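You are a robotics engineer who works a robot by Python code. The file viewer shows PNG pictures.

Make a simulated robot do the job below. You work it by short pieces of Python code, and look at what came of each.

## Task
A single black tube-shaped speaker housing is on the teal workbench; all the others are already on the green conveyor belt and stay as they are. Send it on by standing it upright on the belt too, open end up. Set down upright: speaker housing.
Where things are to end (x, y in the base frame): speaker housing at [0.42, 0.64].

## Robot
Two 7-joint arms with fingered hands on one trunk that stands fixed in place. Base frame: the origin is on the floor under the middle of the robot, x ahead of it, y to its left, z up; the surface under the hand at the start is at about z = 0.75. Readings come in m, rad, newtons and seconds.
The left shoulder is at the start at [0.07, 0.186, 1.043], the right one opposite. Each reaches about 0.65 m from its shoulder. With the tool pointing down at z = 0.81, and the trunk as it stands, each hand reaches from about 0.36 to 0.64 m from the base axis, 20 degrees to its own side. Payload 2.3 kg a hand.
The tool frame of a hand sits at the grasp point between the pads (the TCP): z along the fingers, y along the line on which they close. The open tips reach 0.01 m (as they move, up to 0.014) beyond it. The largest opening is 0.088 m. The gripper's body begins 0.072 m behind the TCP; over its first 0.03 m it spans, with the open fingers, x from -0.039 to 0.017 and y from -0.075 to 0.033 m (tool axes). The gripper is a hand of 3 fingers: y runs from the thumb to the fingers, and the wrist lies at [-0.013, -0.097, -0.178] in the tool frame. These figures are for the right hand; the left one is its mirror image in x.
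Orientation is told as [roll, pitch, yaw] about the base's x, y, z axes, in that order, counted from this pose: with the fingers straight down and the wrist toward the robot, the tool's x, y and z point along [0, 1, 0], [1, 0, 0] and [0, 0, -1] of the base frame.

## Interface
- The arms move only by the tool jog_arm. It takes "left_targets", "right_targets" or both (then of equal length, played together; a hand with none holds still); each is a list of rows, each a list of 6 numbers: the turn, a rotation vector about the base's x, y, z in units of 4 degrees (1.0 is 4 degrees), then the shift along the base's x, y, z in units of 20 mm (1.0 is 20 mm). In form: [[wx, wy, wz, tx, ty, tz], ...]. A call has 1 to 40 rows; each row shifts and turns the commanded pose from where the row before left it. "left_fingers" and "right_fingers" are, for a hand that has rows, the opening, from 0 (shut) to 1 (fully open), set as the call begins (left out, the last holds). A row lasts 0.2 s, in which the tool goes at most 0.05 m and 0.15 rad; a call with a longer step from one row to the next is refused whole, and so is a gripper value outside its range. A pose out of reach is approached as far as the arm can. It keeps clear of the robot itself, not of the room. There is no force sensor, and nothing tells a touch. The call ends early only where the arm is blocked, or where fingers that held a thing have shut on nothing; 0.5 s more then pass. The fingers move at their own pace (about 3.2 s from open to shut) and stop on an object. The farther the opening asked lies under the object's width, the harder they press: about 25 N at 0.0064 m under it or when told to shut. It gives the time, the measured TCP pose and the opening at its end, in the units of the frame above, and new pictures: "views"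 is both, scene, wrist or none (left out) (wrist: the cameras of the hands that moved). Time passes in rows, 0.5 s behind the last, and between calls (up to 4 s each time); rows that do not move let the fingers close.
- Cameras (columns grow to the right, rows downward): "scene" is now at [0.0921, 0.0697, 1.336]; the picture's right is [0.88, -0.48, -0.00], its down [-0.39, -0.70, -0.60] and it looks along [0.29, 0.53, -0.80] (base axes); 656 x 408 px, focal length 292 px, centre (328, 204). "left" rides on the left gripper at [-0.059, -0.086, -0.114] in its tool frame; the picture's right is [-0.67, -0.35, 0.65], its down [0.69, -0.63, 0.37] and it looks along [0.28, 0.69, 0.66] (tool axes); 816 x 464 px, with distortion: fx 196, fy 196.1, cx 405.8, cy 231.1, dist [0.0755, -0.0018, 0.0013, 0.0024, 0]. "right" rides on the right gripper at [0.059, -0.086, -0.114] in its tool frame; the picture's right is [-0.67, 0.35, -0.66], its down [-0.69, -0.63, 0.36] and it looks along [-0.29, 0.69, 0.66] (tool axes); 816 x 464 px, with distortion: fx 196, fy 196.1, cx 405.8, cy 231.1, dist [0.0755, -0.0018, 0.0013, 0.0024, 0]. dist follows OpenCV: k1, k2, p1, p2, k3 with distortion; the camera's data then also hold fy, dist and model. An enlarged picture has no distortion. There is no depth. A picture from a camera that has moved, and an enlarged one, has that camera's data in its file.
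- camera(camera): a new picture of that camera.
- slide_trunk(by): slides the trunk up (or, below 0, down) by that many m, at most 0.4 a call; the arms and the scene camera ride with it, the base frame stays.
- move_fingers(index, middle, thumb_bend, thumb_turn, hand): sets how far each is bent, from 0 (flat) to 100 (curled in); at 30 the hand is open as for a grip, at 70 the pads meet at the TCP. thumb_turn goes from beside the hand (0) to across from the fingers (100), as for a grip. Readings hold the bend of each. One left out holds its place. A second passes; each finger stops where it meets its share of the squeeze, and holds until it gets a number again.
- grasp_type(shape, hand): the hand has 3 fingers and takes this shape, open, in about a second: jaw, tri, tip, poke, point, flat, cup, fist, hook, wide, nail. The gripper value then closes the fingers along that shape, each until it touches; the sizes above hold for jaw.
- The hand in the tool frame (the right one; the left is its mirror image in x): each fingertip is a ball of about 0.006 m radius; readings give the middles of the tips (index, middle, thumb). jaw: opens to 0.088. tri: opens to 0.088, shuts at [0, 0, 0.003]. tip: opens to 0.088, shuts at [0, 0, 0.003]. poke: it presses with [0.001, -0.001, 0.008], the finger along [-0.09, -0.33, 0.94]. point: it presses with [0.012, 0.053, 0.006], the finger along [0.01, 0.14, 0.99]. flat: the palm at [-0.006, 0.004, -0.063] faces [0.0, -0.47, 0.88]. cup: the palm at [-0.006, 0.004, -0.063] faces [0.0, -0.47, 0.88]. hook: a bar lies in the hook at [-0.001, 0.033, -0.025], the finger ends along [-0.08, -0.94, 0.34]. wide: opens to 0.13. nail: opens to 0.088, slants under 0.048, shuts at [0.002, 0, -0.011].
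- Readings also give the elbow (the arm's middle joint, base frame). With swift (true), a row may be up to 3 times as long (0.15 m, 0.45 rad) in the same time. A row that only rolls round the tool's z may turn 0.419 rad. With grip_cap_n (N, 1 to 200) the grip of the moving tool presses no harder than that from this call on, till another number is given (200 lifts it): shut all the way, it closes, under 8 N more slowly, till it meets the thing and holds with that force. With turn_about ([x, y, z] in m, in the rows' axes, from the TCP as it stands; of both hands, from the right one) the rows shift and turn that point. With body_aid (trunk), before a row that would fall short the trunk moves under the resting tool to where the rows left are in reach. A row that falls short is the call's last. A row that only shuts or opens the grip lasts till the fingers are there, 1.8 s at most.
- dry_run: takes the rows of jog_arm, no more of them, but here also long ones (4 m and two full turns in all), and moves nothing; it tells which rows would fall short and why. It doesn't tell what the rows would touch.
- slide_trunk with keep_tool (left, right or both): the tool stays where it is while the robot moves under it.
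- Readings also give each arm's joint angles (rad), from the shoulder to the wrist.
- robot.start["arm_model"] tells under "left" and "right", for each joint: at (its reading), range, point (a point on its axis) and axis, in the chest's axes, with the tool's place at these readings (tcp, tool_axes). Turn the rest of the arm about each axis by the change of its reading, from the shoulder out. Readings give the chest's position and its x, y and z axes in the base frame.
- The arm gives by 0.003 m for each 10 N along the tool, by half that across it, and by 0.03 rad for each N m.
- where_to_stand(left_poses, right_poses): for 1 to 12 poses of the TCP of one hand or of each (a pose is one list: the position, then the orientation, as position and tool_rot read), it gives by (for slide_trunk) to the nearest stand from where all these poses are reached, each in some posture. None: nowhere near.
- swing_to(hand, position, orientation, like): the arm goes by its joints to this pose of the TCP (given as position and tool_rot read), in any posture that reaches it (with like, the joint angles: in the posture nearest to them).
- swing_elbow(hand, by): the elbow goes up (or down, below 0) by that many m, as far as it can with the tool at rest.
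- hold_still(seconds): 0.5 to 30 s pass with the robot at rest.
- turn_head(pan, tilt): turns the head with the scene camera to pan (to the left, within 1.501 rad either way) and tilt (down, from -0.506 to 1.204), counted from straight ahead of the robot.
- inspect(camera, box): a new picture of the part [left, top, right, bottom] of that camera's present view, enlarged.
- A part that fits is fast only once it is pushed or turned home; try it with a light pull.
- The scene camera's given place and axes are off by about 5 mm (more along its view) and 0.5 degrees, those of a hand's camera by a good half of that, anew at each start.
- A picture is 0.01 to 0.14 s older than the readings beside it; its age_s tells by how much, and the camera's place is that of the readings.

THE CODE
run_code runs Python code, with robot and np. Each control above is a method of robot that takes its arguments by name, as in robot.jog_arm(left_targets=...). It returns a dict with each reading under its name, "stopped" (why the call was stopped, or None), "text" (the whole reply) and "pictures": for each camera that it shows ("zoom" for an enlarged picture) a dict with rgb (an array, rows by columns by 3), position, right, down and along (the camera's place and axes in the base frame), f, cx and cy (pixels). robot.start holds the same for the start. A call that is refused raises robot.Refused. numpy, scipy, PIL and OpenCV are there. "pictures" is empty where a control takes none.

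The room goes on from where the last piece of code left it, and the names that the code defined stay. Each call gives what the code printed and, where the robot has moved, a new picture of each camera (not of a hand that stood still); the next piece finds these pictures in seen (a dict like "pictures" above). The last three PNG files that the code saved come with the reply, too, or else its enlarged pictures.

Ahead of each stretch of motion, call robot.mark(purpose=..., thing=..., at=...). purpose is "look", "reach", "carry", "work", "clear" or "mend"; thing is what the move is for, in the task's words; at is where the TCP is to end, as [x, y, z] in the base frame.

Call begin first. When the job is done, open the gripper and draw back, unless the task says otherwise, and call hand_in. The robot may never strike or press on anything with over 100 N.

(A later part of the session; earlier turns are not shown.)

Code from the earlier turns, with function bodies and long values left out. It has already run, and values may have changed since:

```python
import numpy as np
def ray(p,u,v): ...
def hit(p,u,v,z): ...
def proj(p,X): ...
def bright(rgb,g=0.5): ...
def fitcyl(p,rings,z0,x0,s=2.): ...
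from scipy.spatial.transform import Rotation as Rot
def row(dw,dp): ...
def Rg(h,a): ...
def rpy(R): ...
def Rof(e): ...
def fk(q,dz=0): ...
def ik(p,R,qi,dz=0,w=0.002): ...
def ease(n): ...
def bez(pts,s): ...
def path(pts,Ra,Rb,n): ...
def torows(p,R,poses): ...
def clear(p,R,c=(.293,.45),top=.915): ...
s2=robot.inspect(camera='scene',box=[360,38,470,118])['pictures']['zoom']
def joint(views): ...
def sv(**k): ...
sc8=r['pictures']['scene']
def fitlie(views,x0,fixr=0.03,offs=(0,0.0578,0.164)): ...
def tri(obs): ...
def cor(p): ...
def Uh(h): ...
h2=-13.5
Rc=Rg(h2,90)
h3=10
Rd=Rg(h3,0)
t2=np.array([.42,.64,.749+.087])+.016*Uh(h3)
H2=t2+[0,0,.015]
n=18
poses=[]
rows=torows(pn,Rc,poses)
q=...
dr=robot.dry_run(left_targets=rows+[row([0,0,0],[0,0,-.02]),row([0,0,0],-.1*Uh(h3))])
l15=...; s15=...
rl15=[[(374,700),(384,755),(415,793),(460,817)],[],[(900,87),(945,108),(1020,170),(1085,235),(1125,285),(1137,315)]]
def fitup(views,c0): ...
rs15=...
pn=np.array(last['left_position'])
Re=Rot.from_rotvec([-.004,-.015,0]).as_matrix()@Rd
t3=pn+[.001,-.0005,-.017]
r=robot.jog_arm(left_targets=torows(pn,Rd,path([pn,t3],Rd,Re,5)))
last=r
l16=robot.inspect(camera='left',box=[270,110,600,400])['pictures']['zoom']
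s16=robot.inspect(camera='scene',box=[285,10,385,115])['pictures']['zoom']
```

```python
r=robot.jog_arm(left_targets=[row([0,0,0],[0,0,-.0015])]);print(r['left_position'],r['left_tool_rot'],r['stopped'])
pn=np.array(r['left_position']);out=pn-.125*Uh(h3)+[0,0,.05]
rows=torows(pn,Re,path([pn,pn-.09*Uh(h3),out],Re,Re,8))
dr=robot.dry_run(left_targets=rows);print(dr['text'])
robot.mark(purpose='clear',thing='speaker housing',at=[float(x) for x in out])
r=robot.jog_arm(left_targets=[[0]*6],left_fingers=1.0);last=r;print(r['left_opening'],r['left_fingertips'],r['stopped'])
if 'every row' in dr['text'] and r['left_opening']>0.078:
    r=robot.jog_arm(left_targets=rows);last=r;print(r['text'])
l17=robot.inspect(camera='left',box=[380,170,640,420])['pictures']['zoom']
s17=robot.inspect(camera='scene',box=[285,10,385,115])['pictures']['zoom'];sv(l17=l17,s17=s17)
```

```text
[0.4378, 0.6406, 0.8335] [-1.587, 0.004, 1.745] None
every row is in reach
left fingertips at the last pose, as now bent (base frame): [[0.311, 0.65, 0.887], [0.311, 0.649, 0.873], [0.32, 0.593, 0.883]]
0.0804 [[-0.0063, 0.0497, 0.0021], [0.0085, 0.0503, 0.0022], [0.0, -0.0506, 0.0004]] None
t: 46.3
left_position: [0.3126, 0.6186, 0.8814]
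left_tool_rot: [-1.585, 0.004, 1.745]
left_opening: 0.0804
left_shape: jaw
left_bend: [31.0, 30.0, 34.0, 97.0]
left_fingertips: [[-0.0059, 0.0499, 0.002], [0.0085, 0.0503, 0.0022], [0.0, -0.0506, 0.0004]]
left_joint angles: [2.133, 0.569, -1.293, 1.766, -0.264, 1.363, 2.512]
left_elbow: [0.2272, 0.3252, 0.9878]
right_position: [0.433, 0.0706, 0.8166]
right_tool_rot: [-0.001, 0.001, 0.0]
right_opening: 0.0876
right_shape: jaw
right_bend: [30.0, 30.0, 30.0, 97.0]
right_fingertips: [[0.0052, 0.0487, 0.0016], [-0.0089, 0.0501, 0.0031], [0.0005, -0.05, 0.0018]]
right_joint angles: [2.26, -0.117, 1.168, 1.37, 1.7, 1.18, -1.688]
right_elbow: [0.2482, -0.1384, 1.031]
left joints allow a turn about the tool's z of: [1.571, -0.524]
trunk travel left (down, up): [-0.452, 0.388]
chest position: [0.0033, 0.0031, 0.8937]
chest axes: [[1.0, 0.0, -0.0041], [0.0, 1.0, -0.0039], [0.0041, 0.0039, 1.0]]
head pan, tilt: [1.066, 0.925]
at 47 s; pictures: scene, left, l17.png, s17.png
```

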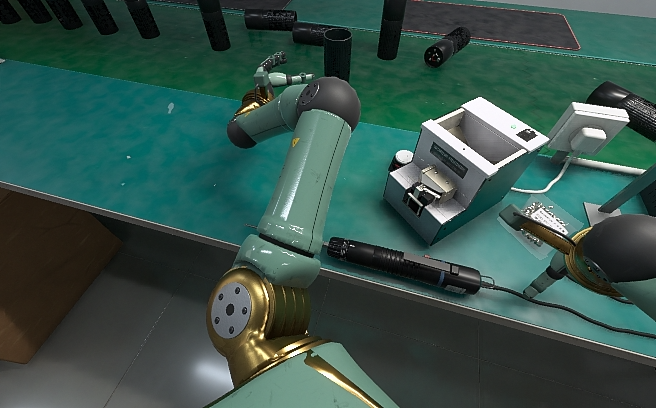

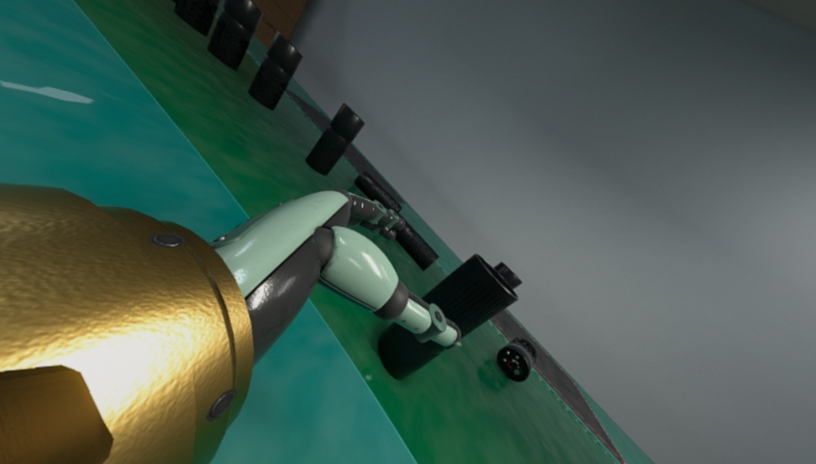

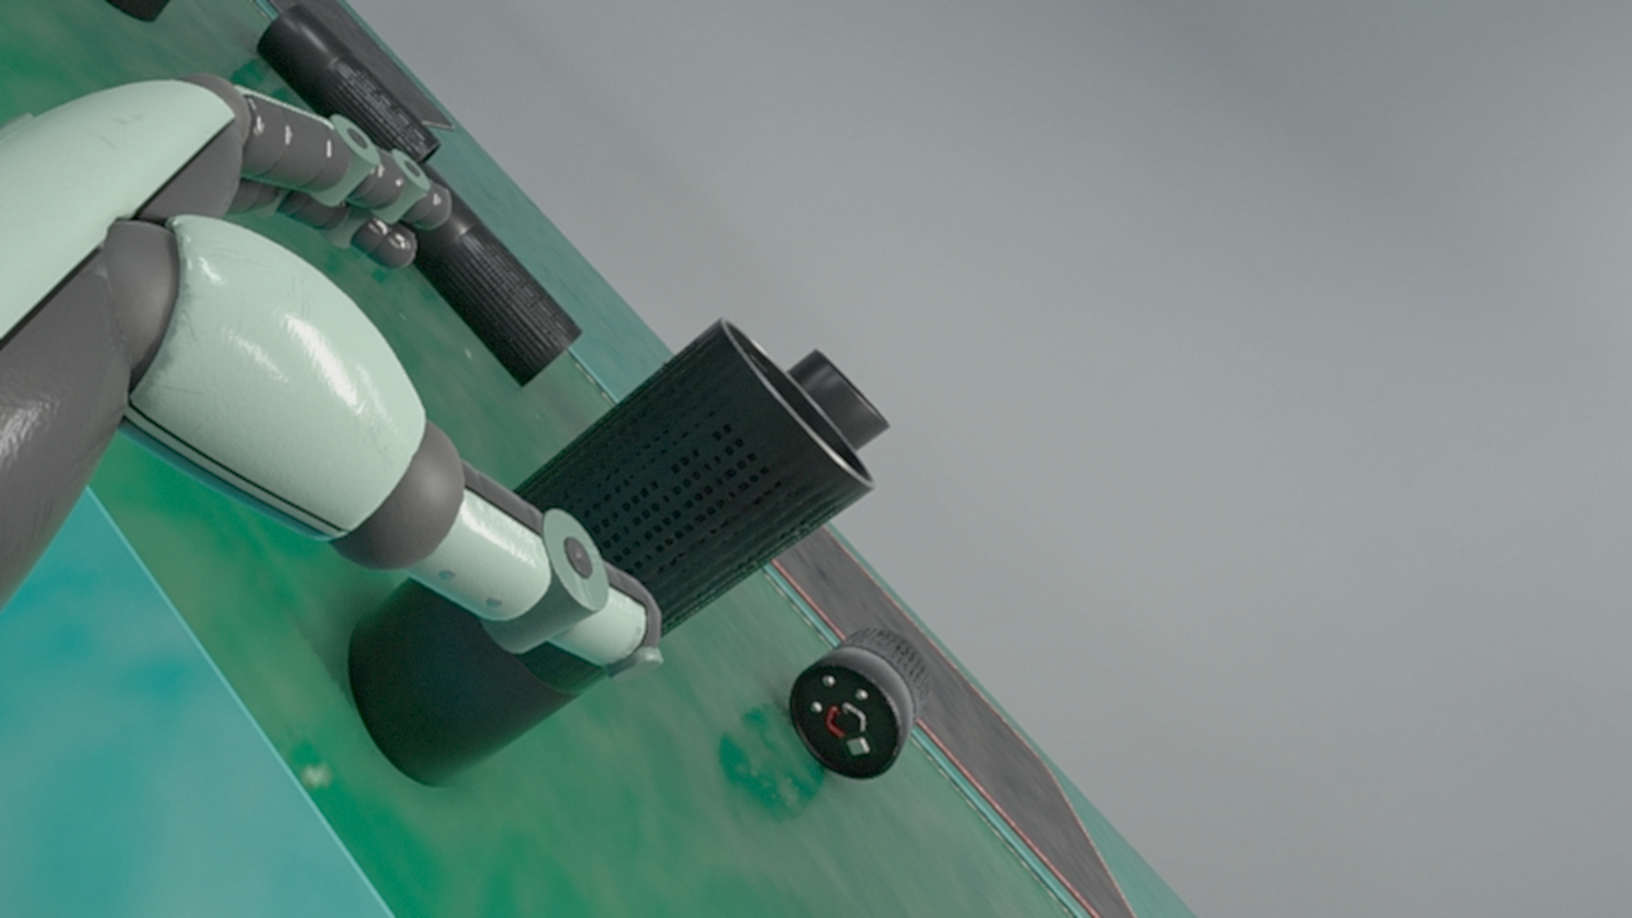

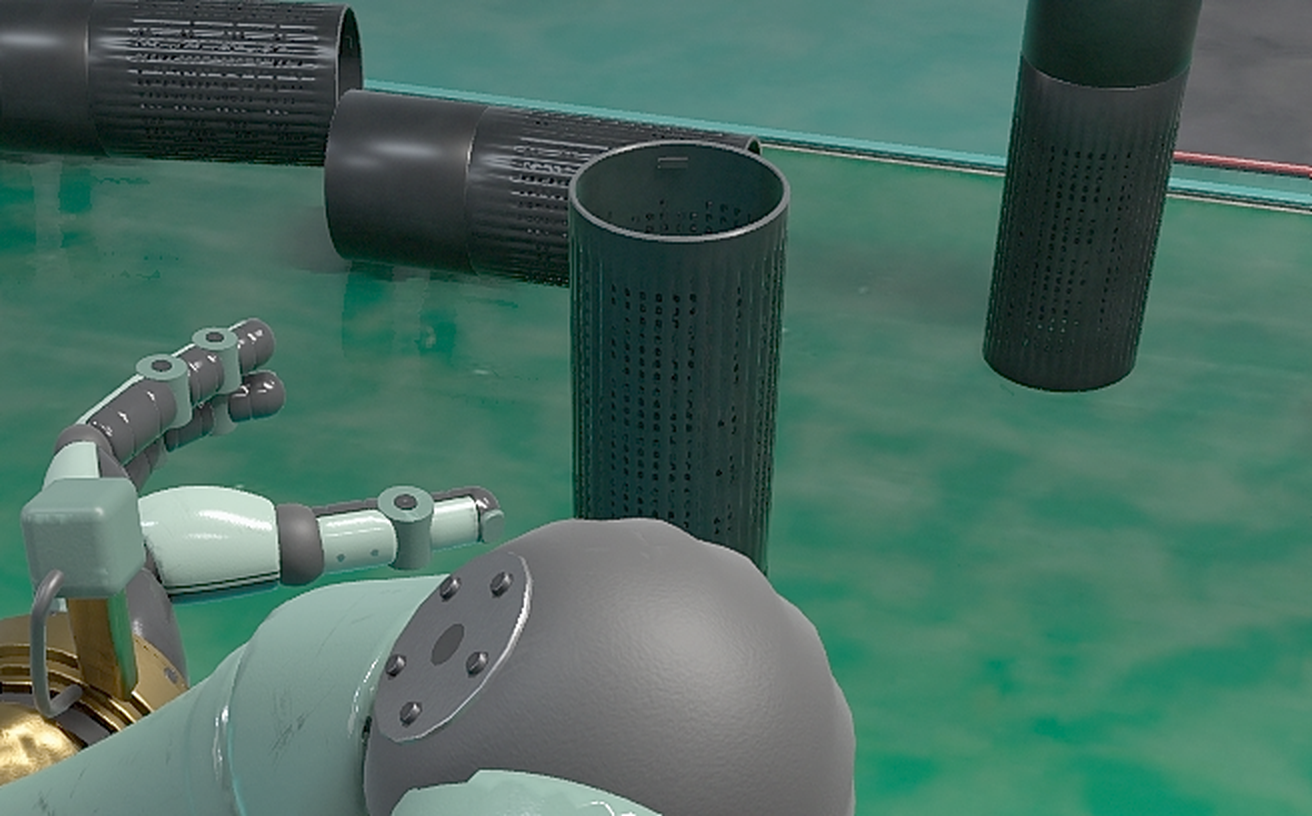

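```python
rl17=[[(355,628),(348,665),(362,720),(395,766),(432,785)],[(530,672),(560,691)],[(722,319),(745,365),(790,418),(840,467),(873,487),(780,365),(840,432)]]
print('housing',fitup([(l17,rl17)],[.42,.64,.75]))
print('nearest upright: before',hit(cor(s2),305/2,676/2,.749).round(3),'now',hit(cor(s17),1065/2,391/2,.749).round(3))
sn=robot.camera(camera='scene')['pictures']['scene']
for n,a_,b_,z in [('feeder',(411,281),(430,246),.752),('driver',(390,202),(403,157),.775),('screwdriver',(446,311),(480,281),.77),('lying',(420,102),(434,57),.779)]:
    print(n,hit(cor(sc8),*a_,z).round(3),hit(cor(sn),*b_,z).round(3))
```

```text
housing (array([0.4207, 0.6409, 0.75  ]), array([-0.019, -0.003,  1.   ]), np.float64(0.99))
nearest upright: before [0.663 0.753 0.749] now [0.663 0.754 0.749]
feeder [0.357 0.206 0.752] [0.356 0.207 0.752]
driver [0.428 0.385 0.775] [0.429 0.384 0.775]
screwdriver [0.369 0.123 0.77 ] [0.371 0.12  0.77 ]
lying [0.752 0.666 0.779] [0.749 0.66  0.779]
at 49 s; pictures: none, as the robot has not moved
```

Request:
hand_in()

```text
Handed in.
```

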